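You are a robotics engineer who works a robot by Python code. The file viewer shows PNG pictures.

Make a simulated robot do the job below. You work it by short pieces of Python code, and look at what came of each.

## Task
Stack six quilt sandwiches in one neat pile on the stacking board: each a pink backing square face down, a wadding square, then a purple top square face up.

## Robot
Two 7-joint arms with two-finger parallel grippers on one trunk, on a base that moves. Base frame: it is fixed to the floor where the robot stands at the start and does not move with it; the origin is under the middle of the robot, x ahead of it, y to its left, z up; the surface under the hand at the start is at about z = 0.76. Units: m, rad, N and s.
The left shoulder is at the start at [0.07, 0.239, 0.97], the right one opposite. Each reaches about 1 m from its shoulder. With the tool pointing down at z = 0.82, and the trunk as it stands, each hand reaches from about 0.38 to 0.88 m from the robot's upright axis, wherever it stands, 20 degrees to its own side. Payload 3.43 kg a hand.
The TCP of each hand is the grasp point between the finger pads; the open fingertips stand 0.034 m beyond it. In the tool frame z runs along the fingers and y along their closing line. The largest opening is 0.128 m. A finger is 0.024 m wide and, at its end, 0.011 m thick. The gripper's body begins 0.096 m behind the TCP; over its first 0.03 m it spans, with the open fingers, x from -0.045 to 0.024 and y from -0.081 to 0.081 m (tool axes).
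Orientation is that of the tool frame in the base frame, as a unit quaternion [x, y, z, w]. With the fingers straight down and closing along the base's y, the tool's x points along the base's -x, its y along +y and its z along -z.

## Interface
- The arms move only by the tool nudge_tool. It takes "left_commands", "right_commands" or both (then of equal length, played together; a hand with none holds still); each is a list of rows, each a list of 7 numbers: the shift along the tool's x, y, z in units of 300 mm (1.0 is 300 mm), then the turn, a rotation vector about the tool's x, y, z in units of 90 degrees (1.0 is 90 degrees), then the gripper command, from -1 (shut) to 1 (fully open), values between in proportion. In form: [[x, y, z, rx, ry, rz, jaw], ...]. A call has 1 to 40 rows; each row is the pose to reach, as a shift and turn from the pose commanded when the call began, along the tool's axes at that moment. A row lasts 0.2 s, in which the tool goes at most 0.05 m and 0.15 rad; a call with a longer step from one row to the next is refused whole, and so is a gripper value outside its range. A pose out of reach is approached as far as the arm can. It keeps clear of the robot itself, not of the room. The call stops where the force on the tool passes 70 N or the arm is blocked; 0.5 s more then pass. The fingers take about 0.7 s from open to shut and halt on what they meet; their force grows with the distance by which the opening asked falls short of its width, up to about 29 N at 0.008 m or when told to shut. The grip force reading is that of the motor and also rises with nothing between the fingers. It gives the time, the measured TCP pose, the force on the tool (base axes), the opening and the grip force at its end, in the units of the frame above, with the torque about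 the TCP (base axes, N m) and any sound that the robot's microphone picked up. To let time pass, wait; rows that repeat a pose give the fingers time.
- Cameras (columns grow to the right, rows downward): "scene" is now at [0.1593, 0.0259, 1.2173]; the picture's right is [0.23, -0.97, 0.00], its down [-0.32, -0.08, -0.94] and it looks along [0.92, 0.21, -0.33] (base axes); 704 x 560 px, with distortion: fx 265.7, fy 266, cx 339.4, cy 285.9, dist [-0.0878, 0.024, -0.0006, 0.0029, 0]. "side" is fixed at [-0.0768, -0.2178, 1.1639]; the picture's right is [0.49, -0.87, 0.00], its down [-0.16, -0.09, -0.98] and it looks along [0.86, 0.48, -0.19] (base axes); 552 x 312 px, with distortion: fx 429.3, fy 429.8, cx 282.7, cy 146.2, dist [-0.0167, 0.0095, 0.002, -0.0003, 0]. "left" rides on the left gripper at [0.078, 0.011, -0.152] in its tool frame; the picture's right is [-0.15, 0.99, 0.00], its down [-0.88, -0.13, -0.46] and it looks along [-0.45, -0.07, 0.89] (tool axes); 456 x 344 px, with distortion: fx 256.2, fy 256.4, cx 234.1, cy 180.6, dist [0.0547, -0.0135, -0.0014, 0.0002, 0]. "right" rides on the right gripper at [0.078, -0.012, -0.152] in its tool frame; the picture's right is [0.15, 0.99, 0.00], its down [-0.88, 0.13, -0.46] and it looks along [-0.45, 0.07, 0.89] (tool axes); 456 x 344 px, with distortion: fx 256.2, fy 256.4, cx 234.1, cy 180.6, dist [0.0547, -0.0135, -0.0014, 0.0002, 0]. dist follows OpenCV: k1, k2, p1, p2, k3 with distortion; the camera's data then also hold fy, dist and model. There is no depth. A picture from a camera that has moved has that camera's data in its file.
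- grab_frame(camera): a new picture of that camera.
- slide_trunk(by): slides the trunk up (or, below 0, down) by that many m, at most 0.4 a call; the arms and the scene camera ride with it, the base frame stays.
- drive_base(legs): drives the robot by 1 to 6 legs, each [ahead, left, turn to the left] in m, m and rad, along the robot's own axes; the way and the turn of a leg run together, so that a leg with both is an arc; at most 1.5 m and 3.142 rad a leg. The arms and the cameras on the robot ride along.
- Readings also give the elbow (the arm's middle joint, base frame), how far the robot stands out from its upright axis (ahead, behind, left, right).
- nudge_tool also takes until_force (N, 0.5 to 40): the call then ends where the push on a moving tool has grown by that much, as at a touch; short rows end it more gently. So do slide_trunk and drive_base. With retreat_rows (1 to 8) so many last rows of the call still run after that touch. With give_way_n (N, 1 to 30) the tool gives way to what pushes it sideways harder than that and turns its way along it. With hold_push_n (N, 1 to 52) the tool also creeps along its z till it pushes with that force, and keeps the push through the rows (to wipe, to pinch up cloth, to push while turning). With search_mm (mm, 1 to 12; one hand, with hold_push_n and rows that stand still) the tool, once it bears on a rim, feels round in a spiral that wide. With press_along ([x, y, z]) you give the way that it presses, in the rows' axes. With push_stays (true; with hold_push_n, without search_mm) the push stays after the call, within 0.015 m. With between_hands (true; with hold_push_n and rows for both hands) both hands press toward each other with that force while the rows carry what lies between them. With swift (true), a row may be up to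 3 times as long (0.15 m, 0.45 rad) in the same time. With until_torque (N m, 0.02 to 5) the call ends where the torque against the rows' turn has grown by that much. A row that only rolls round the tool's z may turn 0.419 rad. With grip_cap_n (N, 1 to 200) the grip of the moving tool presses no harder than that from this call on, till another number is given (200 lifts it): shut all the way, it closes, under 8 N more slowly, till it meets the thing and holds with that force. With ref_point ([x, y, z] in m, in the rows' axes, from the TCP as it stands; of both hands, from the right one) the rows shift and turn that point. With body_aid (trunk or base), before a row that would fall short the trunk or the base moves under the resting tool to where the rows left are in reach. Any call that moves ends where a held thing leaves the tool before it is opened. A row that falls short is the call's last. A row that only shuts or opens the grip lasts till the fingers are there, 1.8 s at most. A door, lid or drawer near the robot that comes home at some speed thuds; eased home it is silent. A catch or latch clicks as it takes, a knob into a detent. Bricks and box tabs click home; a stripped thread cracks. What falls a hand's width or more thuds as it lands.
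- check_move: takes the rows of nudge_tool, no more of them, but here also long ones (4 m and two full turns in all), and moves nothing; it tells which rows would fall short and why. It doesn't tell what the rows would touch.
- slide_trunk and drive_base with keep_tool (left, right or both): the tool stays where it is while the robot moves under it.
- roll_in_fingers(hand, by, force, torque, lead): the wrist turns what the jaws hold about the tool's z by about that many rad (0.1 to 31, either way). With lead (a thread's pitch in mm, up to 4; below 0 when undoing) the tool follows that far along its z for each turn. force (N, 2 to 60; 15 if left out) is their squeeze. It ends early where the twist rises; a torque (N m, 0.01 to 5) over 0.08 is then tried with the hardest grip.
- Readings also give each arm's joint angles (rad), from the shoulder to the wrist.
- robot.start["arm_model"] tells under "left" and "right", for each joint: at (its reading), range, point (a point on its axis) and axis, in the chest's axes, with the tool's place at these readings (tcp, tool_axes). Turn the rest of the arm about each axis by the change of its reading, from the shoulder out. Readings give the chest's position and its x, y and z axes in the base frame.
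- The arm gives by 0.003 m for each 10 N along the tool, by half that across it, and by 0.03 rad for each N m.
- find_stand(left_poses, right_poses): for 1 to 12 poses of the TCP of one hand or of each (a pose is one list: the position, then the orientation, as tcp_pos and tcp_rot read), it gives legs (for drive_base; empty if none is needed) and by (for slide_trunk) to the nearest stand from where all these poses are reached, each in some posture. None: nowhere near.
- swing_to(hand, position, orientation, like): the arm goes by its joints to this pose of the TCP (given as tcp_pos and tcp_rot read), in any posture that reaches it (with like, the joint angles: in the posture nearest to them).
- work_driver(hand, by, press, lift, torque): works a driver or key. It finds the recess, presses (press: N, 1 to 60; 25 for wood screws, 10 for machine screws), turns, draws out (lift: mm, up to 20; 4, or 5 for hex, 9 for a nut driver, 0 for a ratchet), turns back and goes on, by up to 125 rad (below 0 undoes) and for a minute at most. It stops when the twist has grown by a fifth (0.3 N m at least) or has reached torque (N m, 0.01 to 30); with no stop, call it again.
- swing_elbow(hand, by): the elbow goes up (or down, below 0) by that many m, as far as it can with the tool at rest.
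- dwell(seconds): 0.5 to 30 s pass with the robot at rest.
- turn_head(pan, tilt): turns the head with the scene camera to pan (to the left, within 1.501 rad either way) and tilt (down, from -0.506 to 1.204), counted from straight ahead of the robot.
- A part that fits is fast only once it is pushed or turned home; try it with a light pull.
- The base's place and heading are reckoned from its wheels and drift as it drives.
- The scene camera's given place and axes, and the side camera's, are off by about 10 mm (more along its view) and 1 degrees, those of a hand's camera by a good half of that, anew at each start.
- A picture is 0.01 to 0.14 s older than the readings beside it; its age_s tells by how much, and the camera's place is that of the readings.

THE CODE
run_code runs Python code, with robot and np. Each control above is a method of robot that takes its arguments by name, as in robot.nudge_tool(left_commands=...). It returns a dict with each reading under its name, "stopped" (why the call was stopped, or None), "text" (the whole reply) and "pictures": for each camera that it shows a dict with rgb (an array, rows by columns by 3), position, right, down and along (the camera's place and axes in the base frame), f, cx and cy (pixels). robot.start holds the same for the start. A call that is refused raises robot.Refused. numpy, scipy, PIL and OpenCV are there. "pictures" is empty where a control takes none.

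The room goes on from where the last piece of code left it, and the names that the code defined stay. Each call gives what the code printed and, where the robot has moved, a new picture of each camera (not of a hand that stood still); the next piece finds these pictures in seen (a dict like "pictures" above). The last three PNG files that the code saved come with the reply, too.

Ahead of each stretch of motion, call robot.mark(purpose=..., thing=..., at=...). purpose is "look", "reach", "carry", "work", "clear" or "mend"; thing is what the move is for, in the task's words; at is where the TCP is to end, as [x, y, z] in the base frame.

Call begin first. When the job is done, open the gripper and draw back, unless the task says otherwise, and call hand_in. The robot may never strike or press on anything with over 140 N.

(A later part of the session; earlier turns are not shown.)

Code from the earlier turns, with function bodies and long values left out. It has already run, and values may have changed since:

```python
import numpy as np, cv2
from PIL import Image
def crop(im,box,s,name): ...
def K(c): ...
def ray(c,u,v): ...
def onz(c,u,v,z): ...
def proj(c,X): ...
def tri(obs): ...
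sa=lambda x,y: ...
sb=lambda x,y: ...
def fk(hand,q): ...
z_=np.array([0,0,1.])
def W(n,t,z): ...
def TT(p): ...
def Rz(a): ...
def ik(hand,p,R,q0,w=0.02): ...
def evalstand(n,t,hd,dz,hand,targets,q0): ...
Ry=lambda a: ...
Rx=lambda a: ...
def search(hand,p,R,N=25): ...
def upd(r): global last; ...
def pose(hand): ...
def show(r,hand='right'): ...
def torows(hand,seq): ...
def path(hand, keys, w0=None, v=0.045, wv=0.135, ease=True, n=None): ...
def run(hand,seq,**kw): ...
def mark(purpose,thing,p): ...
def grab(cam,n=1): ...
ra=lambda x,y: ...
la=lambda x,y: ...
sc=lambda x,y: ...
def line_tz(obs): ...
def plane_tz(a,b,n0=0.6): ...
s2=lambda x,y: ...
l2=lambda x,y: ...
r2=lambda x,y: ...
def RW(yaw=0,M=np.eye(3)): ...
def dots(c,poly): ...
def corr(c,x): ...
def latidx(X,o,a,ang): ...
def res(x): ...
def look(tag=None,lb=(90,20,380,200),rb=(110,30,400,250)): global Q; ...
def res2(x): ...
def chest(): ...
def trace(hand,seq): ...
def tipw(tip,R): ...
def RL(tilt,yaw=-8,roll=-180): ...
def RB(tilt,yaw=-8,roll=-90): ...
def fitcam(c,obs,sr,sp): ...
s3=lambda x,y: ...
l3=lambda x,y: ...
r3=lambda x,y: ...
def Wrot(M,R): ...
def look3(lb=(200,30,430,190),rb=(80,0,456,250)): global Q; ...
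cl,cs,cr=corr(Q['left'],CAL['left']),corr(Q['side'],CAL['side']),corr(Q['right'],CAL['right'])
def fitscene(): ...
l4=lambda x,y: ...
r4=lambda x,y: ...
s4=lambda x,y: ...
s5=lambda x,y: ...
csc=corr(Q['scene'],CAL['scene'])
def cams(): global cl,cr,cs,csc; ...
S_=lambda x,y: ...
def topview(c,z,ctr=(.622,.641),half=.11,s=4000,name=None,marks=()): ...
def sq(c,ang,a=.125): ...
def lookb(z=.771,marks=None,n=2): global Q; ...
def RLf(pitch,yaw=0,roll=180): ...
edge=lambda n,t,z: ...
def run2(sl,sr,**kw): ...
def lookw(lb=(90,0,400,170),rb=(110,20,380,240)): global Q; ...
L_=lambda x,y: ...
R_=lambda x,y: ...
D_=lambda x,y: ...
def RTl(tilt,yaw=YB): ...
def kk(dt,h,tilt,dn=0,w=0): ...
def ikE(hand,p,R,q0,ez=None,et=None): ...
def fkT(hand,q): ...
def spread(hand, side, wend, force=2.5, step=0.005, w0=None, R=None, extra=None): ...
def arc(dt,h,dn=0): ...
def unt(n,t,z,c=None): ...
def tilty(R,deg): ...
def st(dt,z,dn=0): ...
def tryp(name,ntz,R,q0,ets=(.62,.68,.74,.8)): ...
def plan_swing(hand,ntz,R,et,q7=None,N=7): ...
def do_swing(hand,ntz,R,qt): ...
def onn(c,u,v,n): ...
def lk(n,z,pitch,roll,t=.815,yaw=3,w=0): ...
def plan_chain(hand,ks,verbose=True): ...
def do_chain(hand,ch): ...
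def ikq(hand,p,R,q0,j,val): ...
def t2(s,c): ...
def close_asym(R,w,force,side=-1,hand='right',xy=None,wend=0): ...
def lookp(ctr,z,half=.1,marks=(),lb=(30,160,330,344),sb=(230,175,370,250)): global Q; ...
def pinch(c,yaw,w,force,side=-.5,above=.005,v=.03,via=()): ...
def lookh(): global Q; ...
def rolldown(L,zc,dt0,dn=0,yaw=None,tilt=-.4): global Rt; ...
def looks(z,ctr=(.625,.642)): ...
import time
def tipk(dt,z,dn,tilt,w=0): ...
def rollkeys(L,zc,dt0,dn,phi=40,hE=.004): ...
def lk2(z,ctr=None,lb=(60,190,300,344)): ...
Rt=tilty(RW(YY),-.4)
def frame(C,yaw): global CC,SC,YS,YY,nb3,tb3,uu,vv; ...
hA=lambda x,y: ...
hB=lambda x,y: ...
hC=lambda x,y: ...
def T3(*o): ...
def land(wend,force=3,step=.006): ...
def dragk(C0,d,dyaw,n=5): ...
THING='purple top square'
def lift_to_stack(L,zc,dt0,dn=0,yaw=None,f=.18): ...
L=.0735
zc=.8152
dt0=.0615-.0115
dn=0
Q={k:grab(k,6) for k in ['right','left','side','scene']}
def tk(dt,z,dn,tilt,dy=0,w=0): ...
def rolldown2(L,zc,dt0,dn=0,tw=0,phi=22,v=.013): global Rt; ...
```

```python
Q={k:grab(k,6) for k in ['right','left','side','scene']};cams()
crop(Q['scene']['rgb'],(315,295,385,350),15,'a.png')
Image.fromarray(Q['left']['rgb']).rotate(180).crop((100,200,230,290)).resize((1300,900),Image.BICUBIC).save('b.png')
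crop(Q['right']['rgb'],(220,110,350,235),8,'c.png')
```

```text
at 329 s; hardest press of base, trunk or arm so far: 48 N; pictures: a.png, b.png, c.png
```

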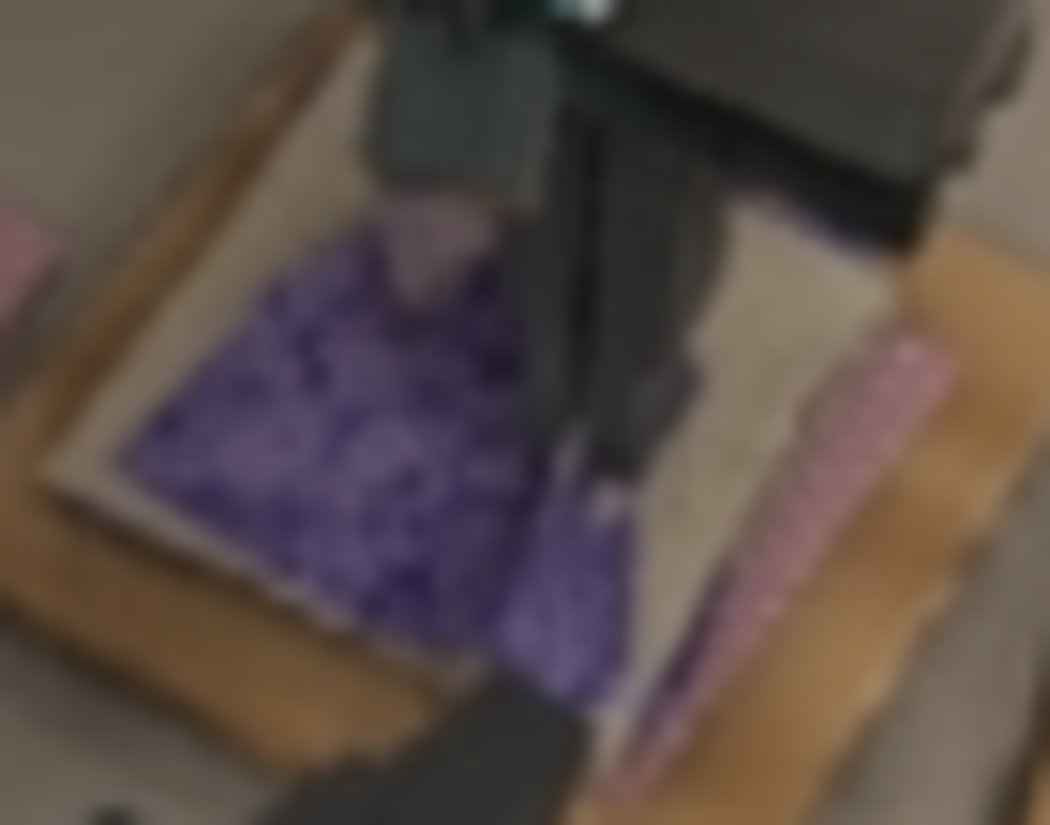

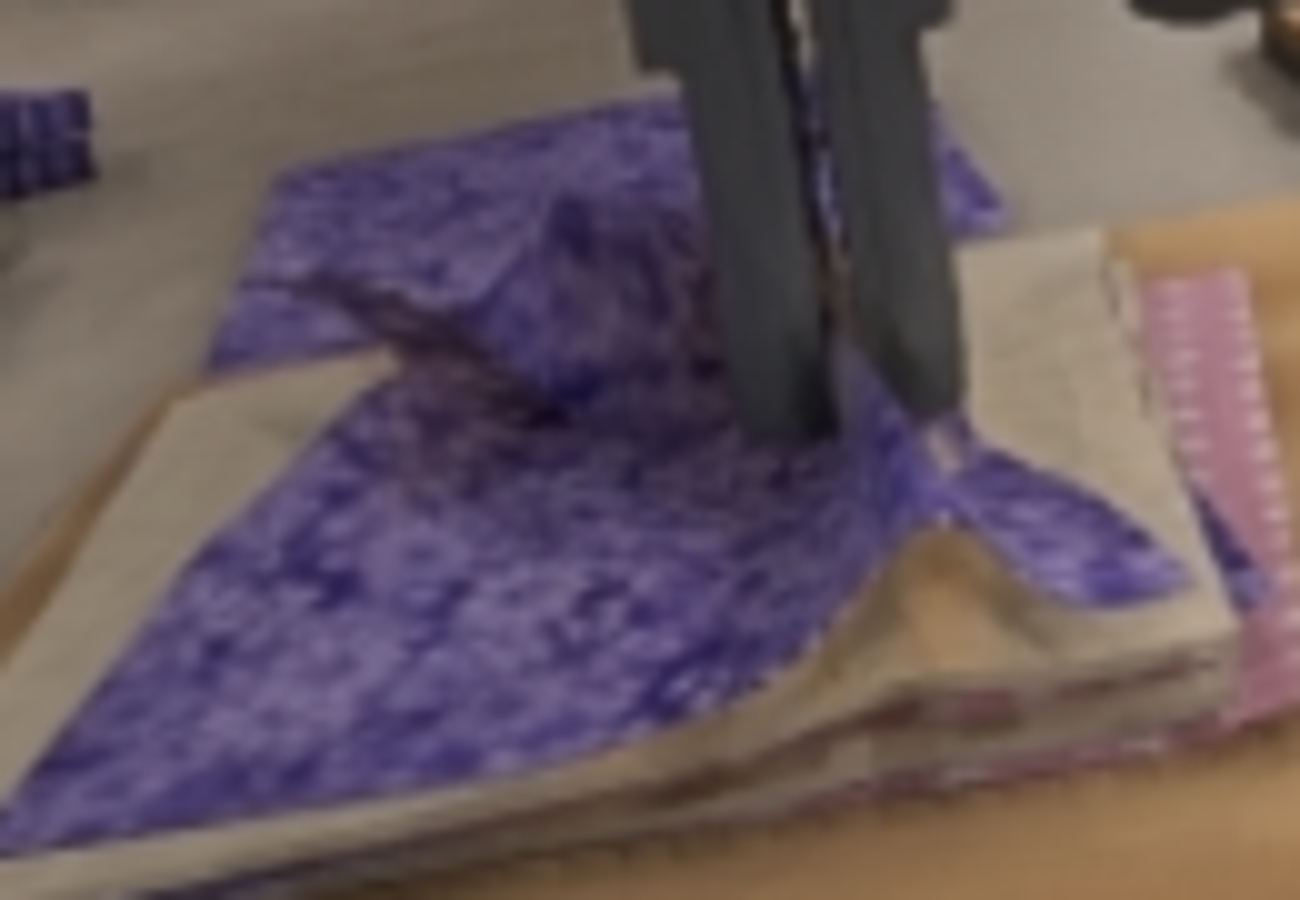

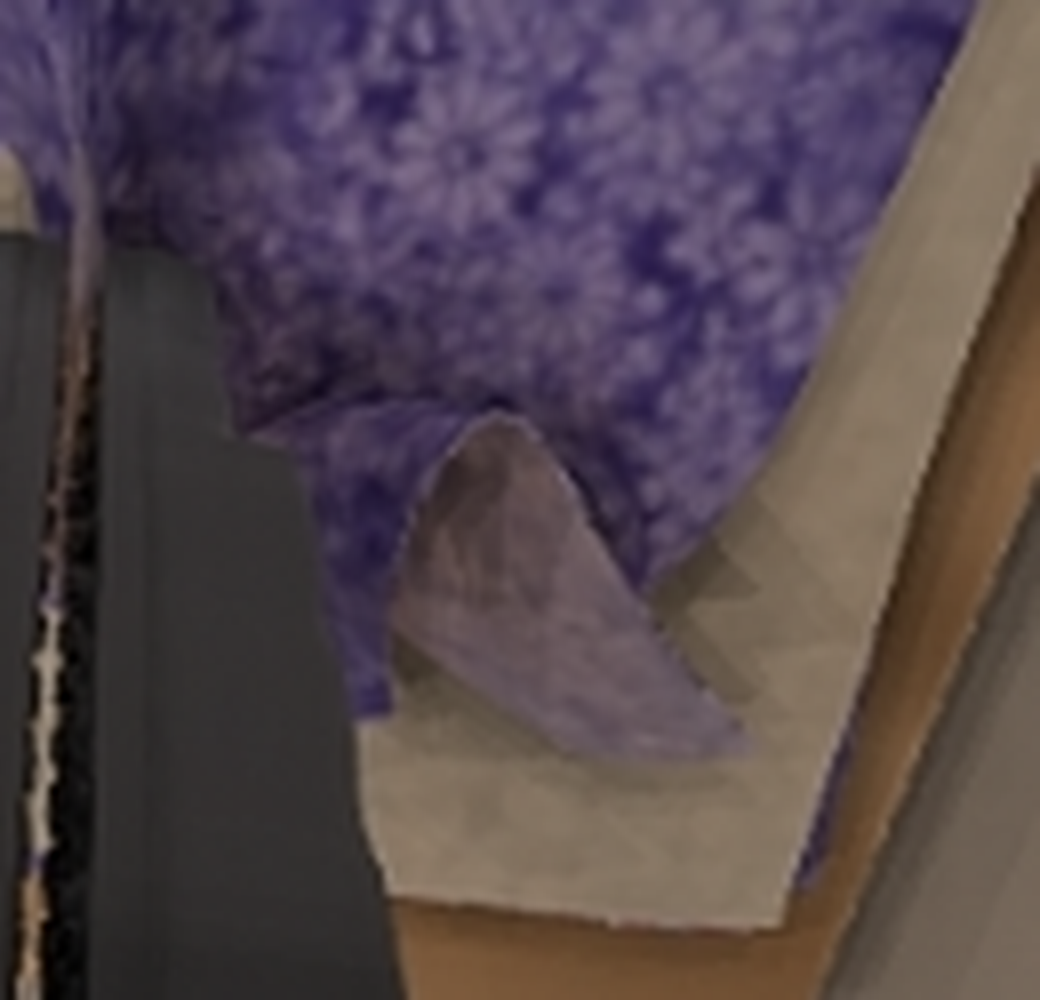

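```python
zs=zc-.034
def circ(a,ex=0,tilt=0,dy=0):
    a=np.radians(a);return tk(dt0-(L+ex)*np.cos(a),zs+(L+ex)*np.sin(a),dn,tilt,dy)
ks=[circ(20,.001),circ(45,.003),circ(70,.006),circ(88,.012)]
mark('mend',THING,ks[-1][0])
r=run('right',path('right',ks,w0=0,v=.018));lookh()
```

```text
right t=331.2 ntz [0.63   0.6986 0.8997] rot [-0.   0.1 -5.6] F [-0.5 -0.1 -0.1] w 0.0024 gf 29.2 elb [0.74 0.39 1.2 ] q [ 1.37  0.77 -1.65  1.88 -1.78  1.41 -1.03] stop None
at 332 s; hardest press of base, trunk or arm so far: 48 N; pictures: scene, right, side, a.png, b.png, c.png
```

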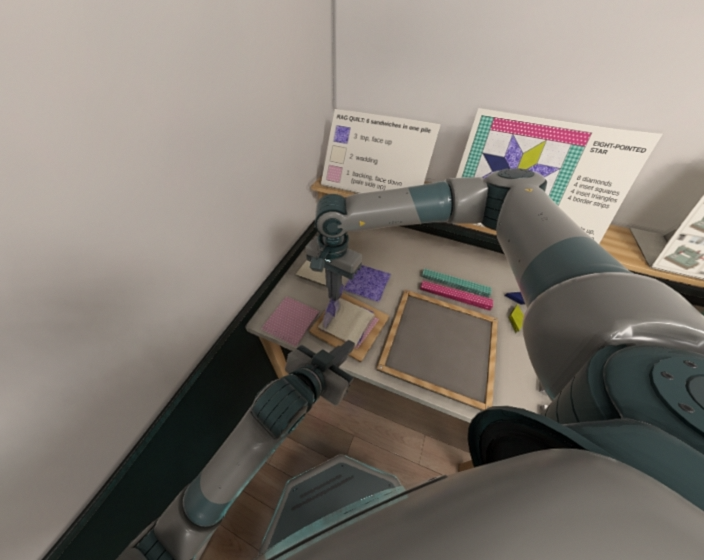

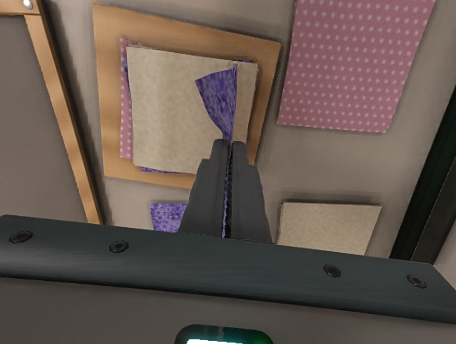

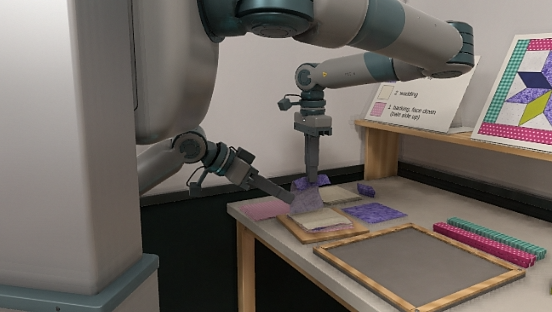

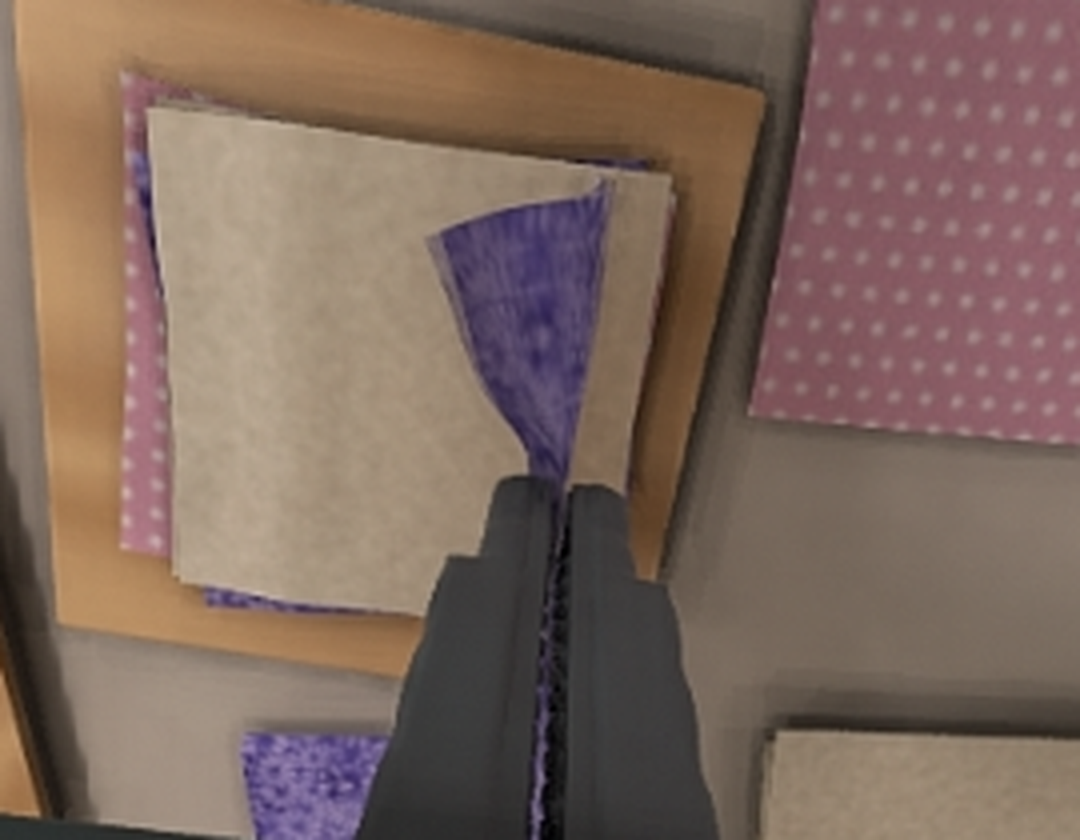

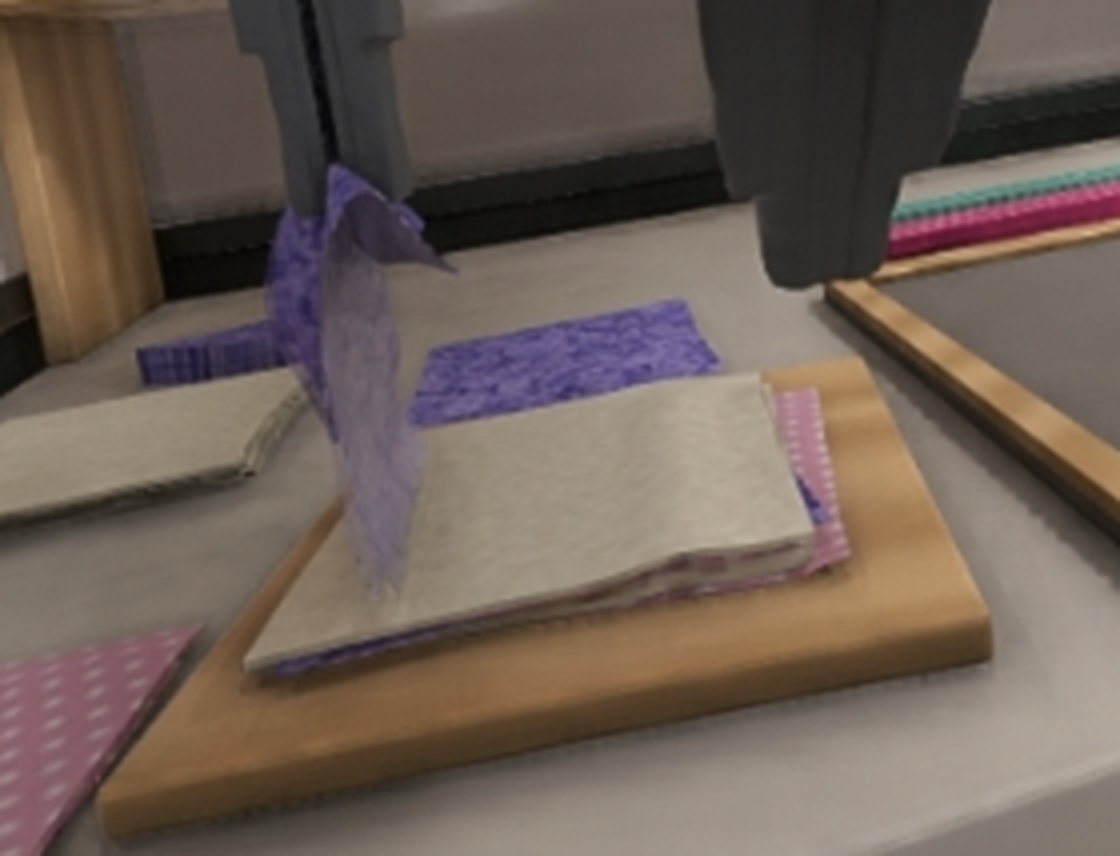

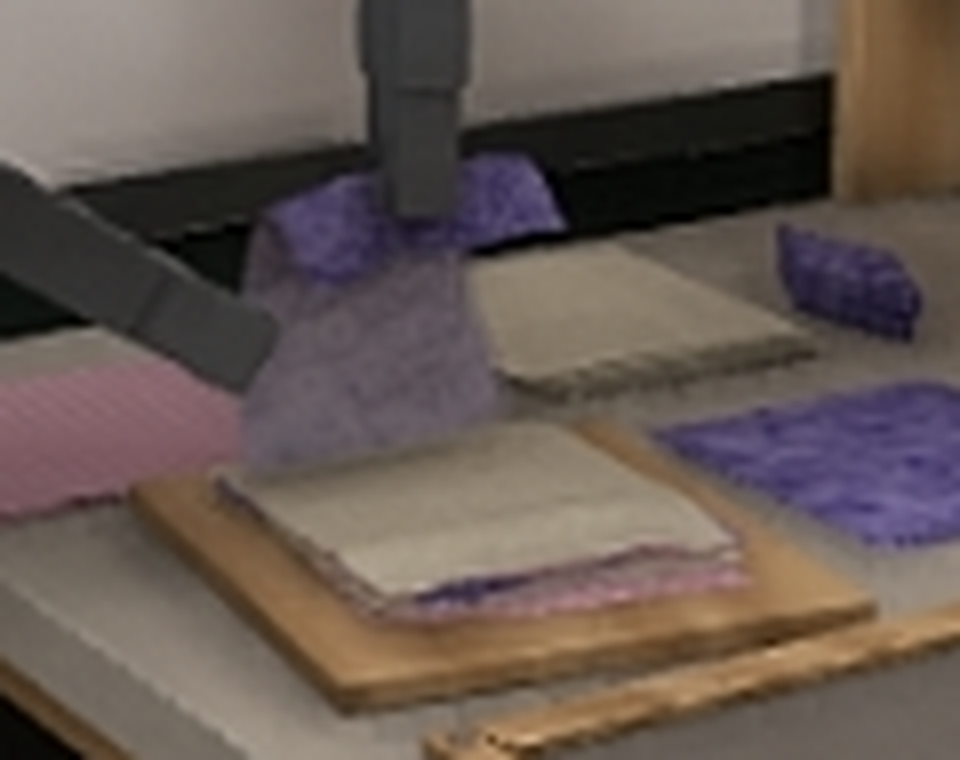

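```python
def lookh2():
    global Q
    Q={k:grab(k,4) for k in ['right','left','side','scene']};cams()
    Image.fromarray(Q['left']['rgb']).rotate(180).crop((70,160,160,300)).resize((720,1120),Image.BICUBIC).save('b.png')
    crop(Q['side']['rgb'],(280,170,345,225),16,'c.png');crop(Q['scene']['rgb'],(310,285,360,335),18,'a.png')
lookh2()
```

```text
at 332 s; hardest press of base, trunk or arm so far: 48 N; pictures: b.png, c.png, a.png
```

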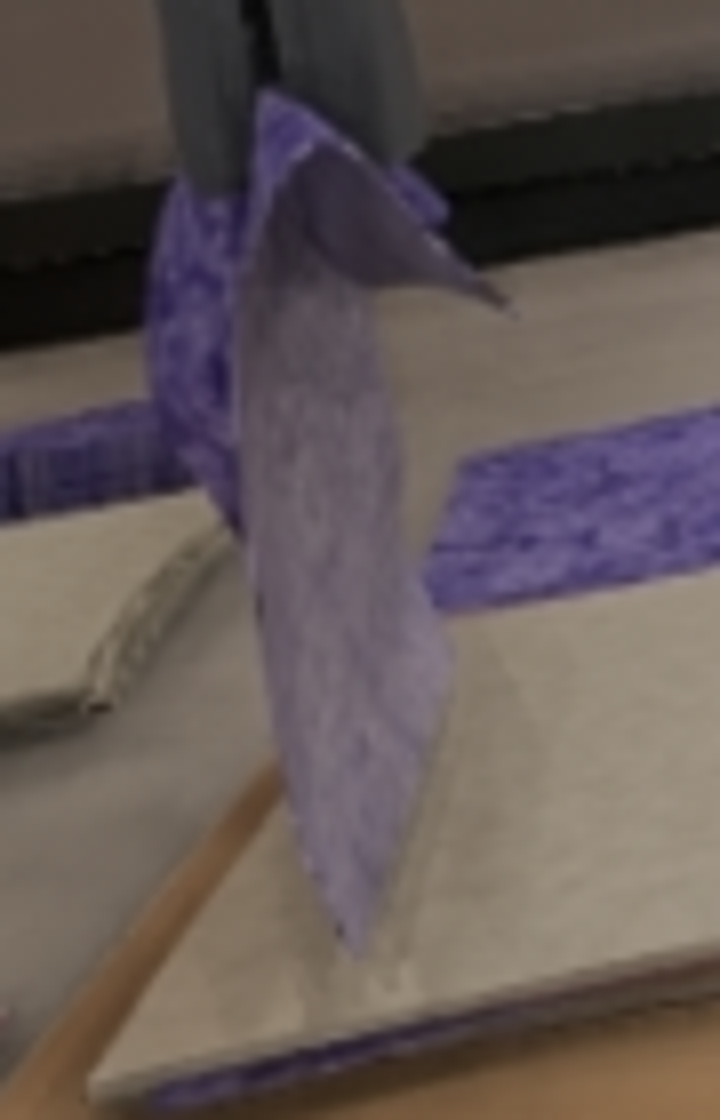

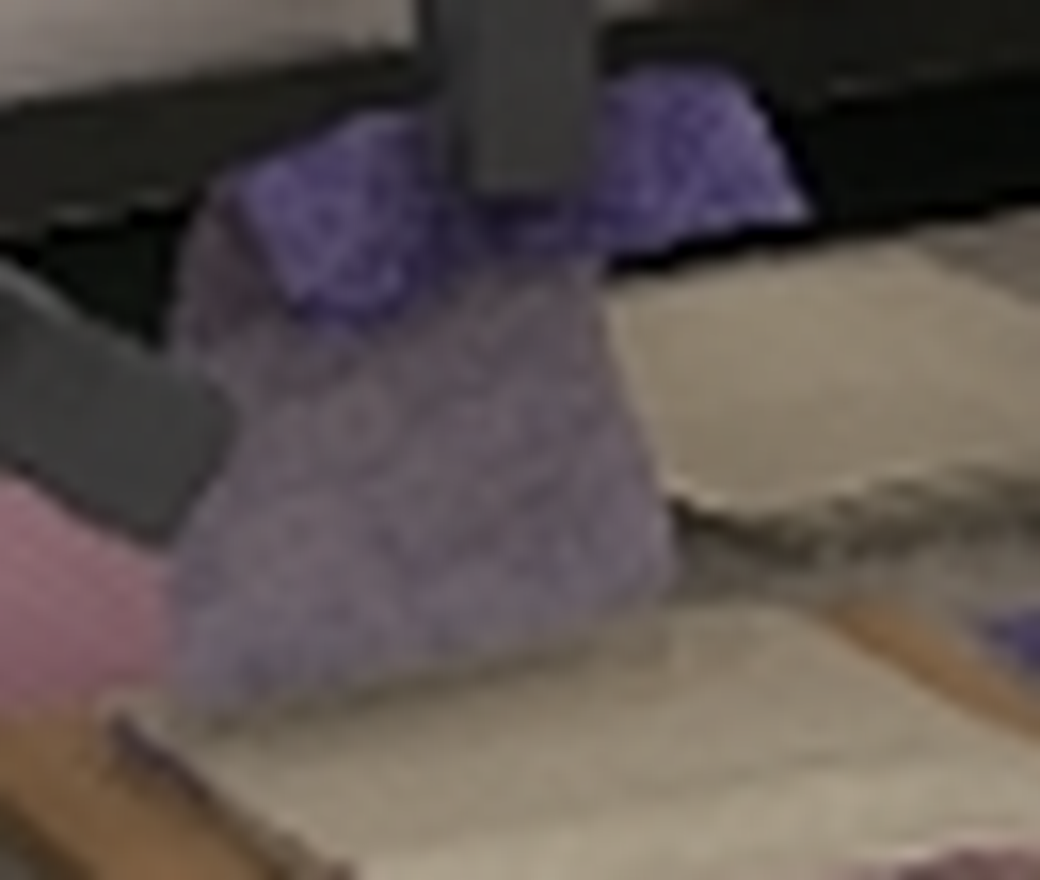

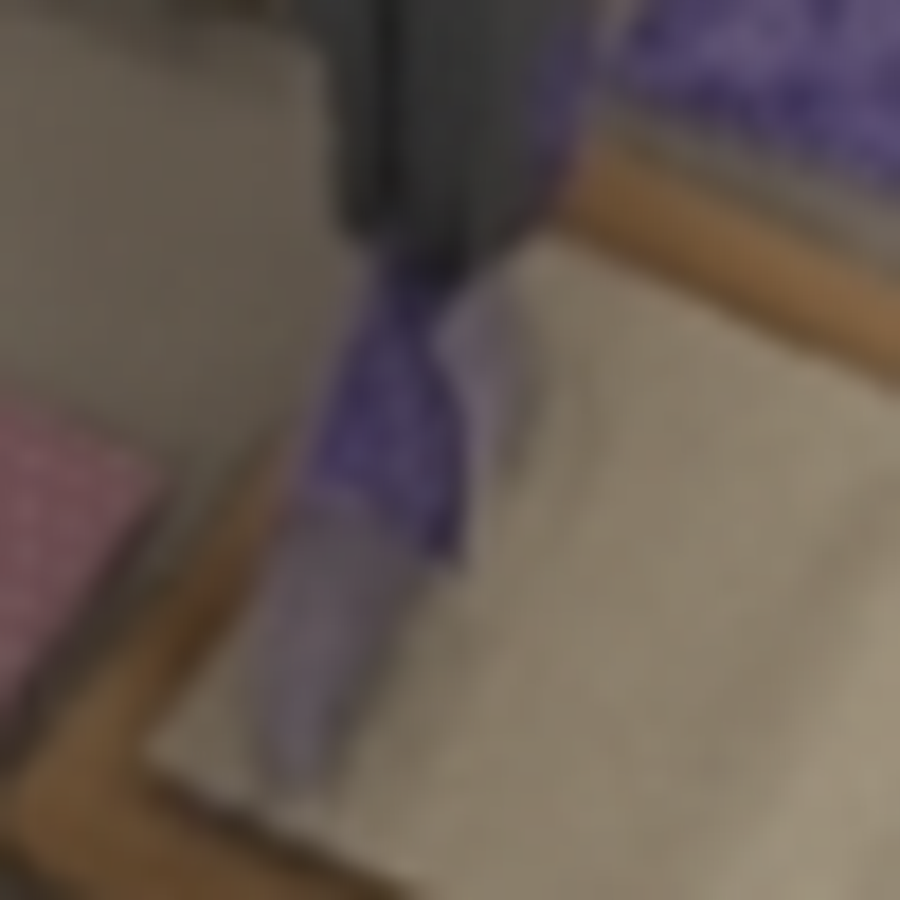

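```python
time.sleep(3);lookh2()
```

```text
at 332 s; hardest press of base, trunk or arm so far: 48 N; pictures: b.png, c.png, a.png
```

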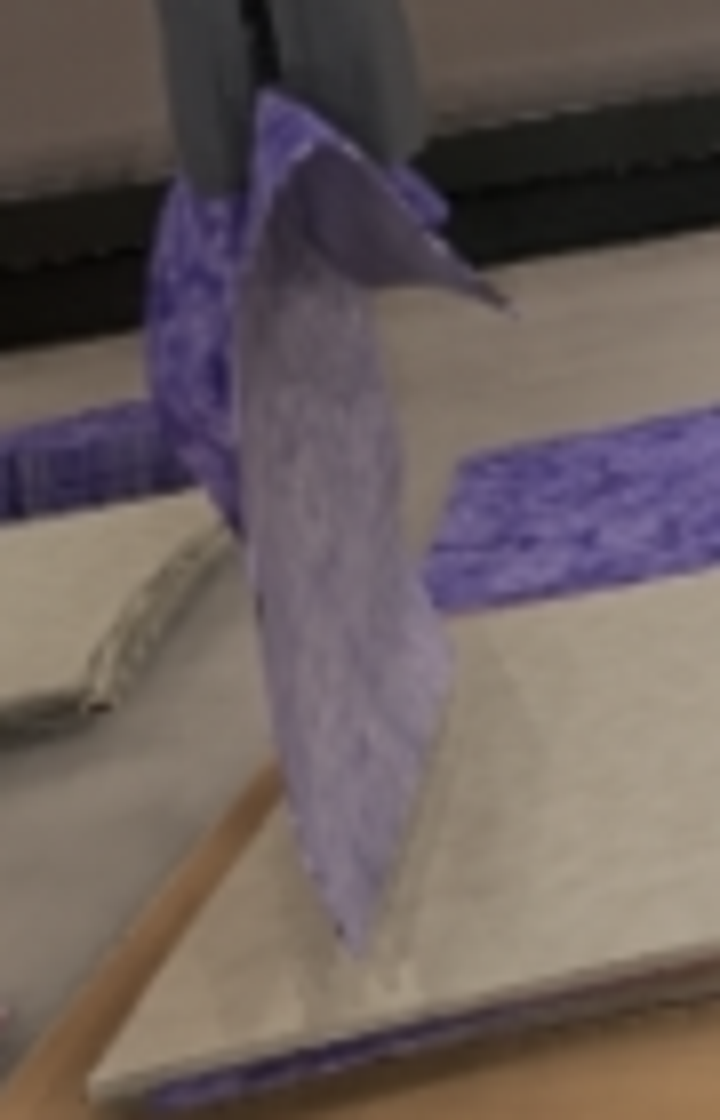

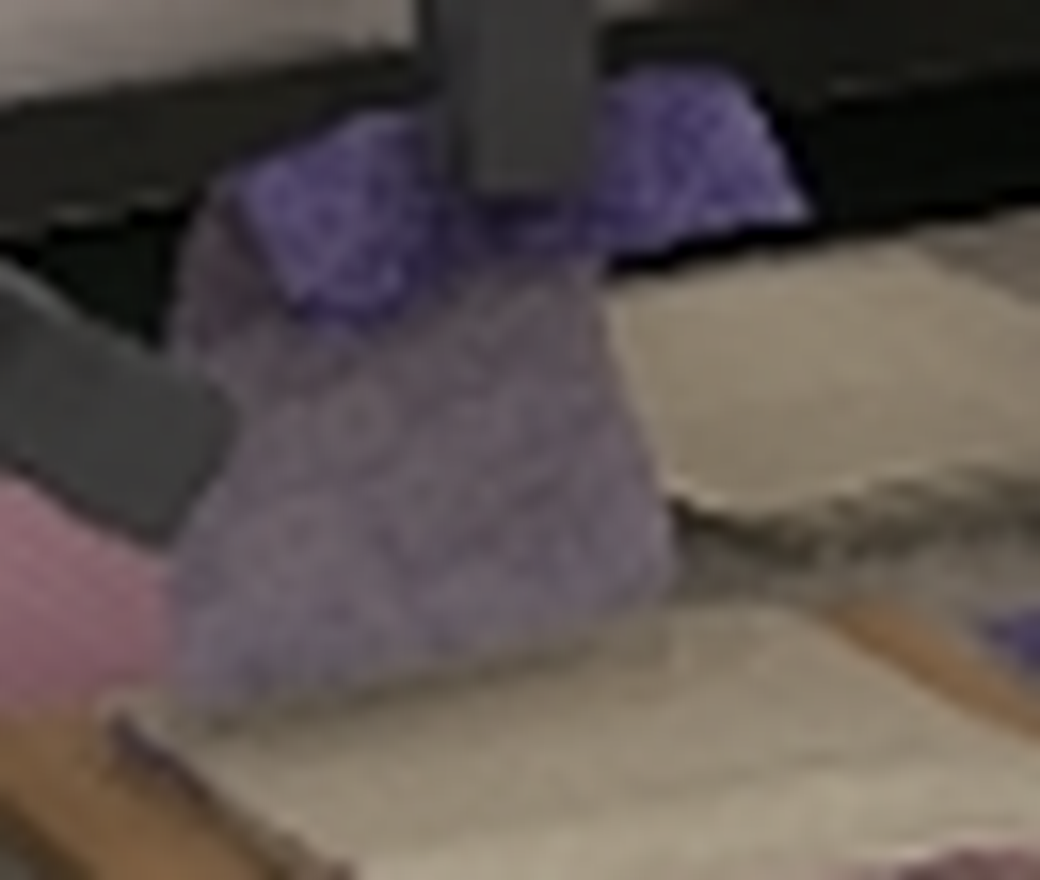

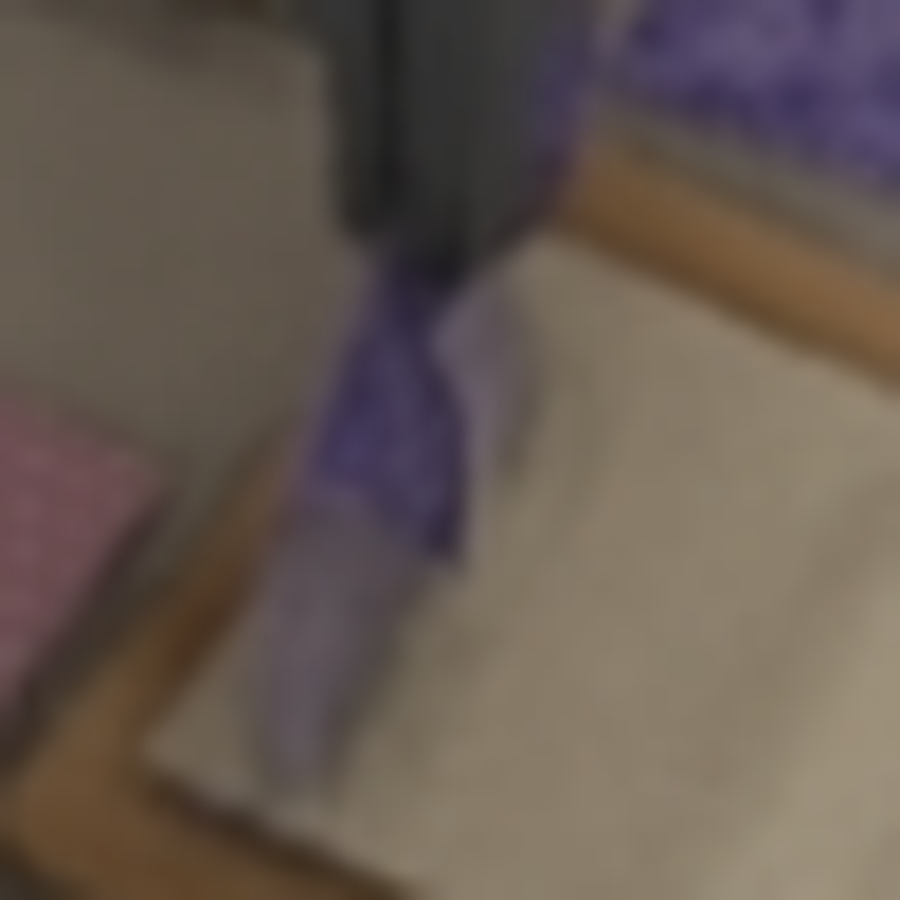

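```python
r=upd(robot.dwell(seconds=1.5));show(r);lookh2()
```

```text
right t=333.6 ntz [0.6301 0.6987 0.8998] rot [ 0.1  0.1 -5.6] F [ 0.3 -0.1  1. ] w 0.0024 gf 28.7 elb [0.74 0.39 1.2 ] q [ 1.37  0.77 -1.65  1.88 -1.78  1.41 -1.03] stop None
at 334 s; hardest press of base, trunk or arm so far: 48 N; pictures: scene, side, b.png, c.png, a.png
```

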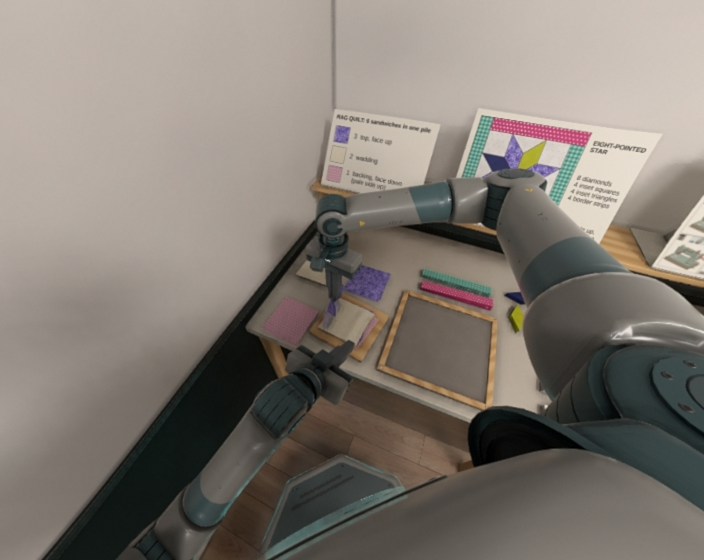

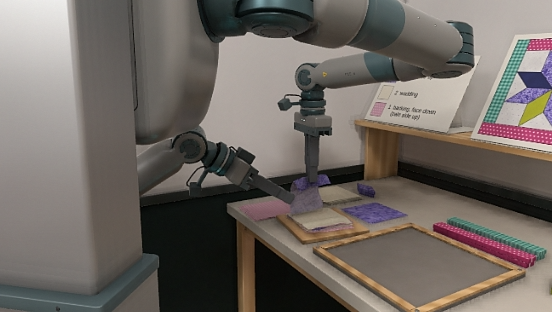

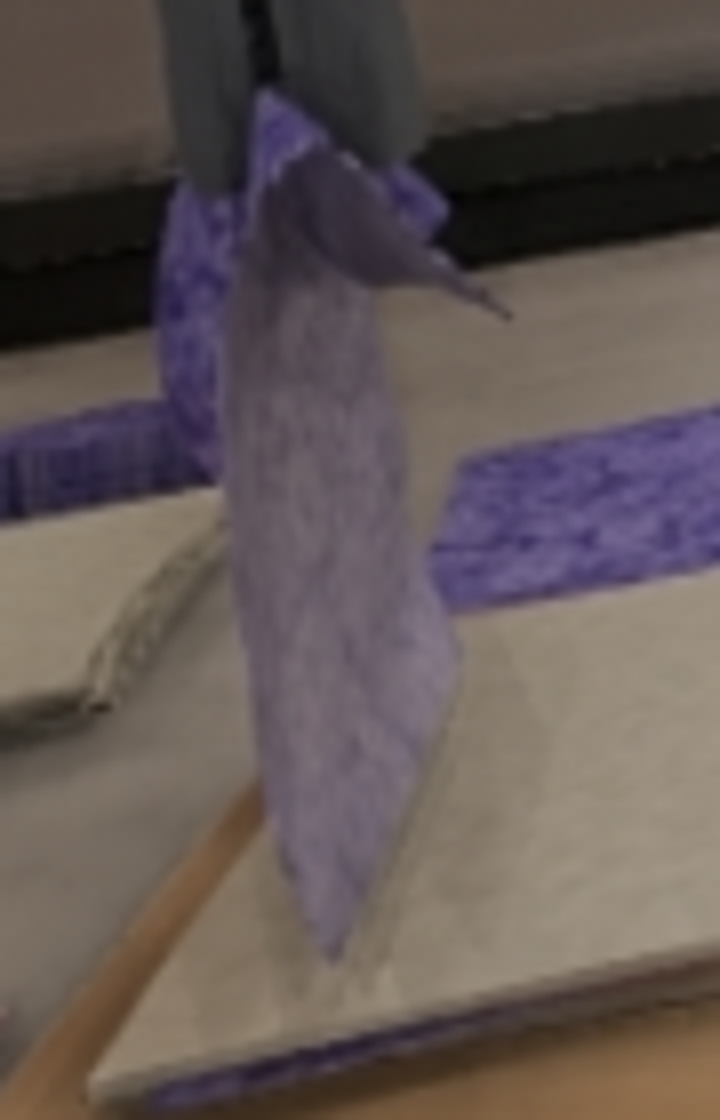

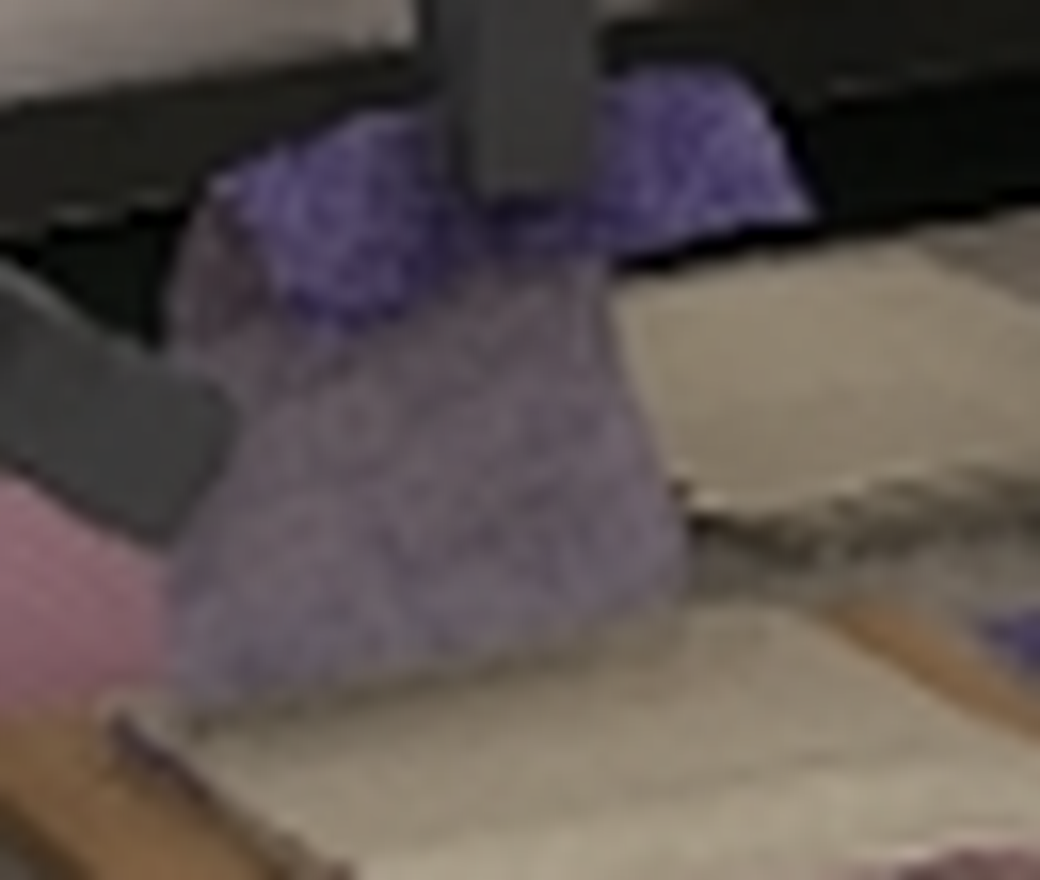

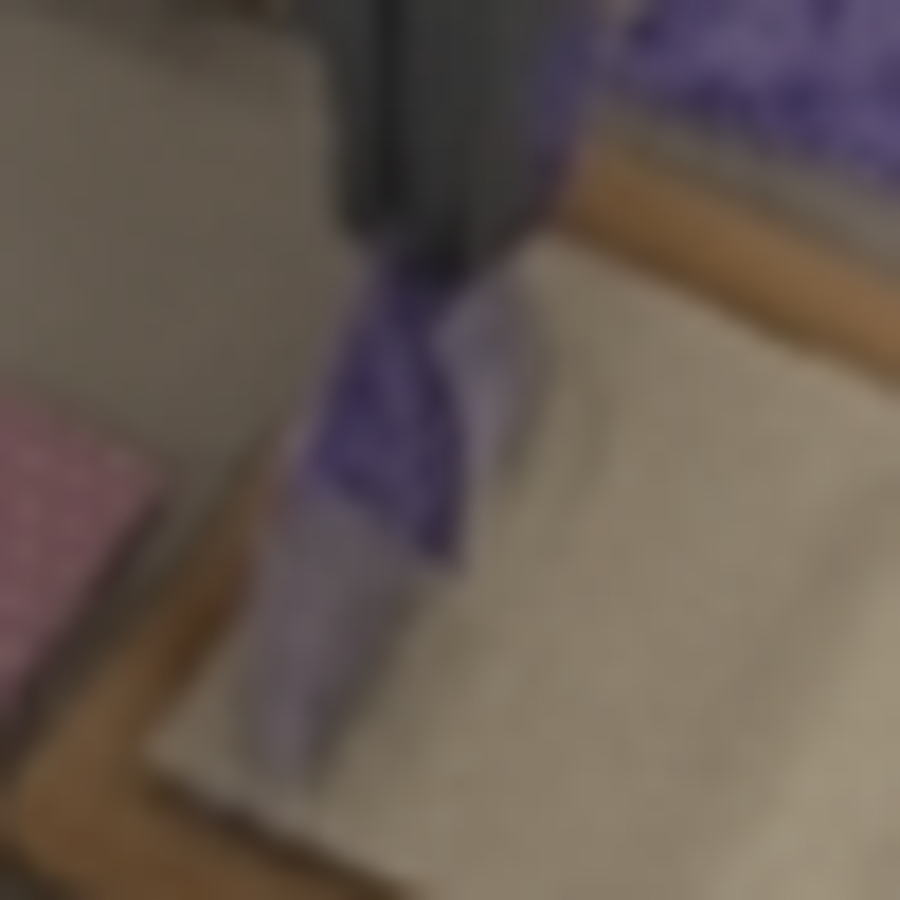

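```python
gB=lambda x,y:(cl,455-(70+x/8-.5),343-(160+y/8-.5))
gC=lambda x,y:(cs,280+x/16-.5,170+y/16-.5)
gA=lambda x,y:(csc,310+x/18-.5,285+y/18-.5)
T3(gB(335,965),gC(172,703));T3(gB(335,965),gC(172,703),gA(290,790));T3(gB(460,655),gC(680,590));T3(gB(460,655),gC(680,590),gA(535,385))
T3(gB(88,1090),gC(100,705));
crop(Q['right']['rgb'],(90,20,360,230),4,'a.png')
```

```text
[0.5643 0.6938 0.7874] [0.0007, 0.0007]
[0.5664 0.6955 0.7868] [0.0016, 0.001, 0.0013]
[0.6635 0.6956 0.7865] [0.0018, 0.0018]
[0.6605 0.694  0.787 ] [0.0014, 0.0029, 0.0018]
[0.5655 0.7199 0.7795] [0.0, 0.0]
at 334 s; hardest press of base, trunk or arm so far: 48 N; pictures: a.png
```

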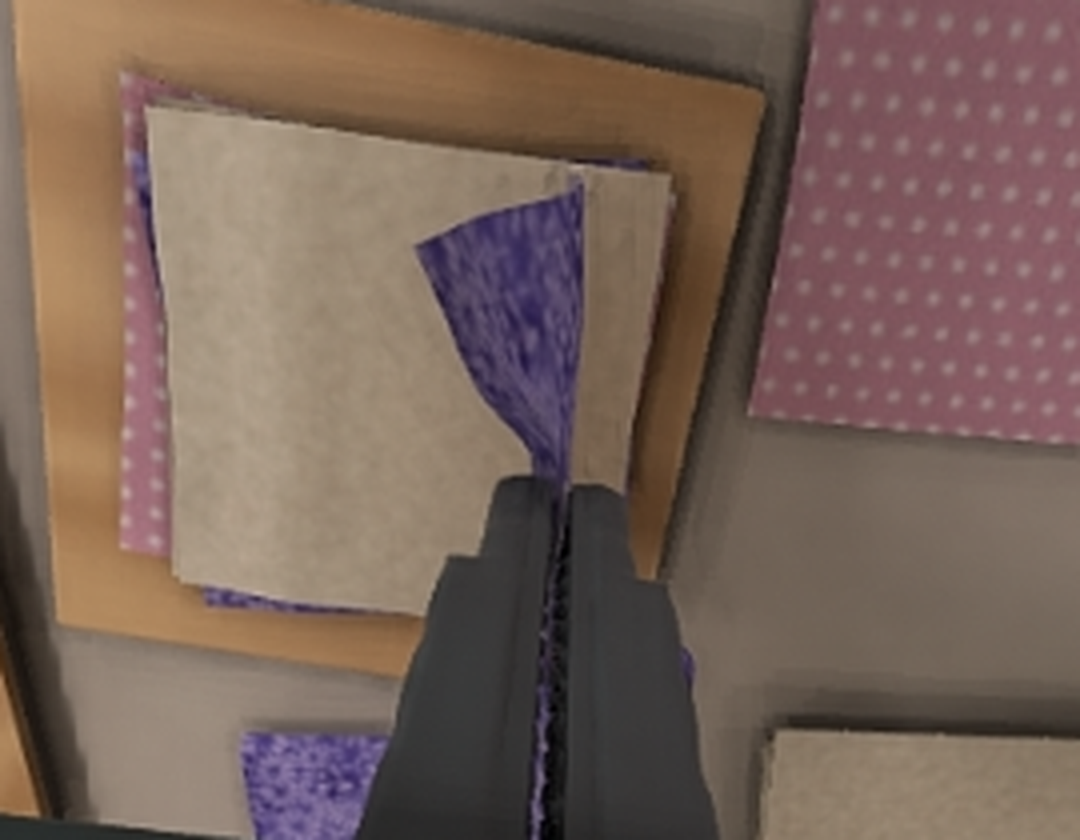

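```python
Rt=tilty(RW(YY),-.4)
kk=[(-.008,.082,-6),(-.006,.076,-6),(.013,.0735,-5),(.031,.0655,-3),(.048,.0525,-1),(.062,.036,0),(.0725,.017,0),(.0735,.010,0),(.0735,.006,0)]
mark('mend',THING,st(dt0-L,zc,dn))
r=run('right',path('right',[tk(dt0-x,zs+h,dn,0,dy) for x,h,dy in kk],w0=0,v=.011,wv=.06));lk2(.781)
```

```text
right t=336.9 ntz [0.6206 0.6284 0.8225] rot [-0.   0.1 -5.6] F [ 0.7  0.2 -0.1] w 0.0024 gf 29.0 elb [0.74 0.33 1.17] q [ 1.23  0.87 -1.72  1.98 -1.95  1.29 -0.99] stop None
at 337 s; hardest press of base, trunk or arm so far: 48 N; pictures: scene, right, side, a.png, b.png, c.png
```

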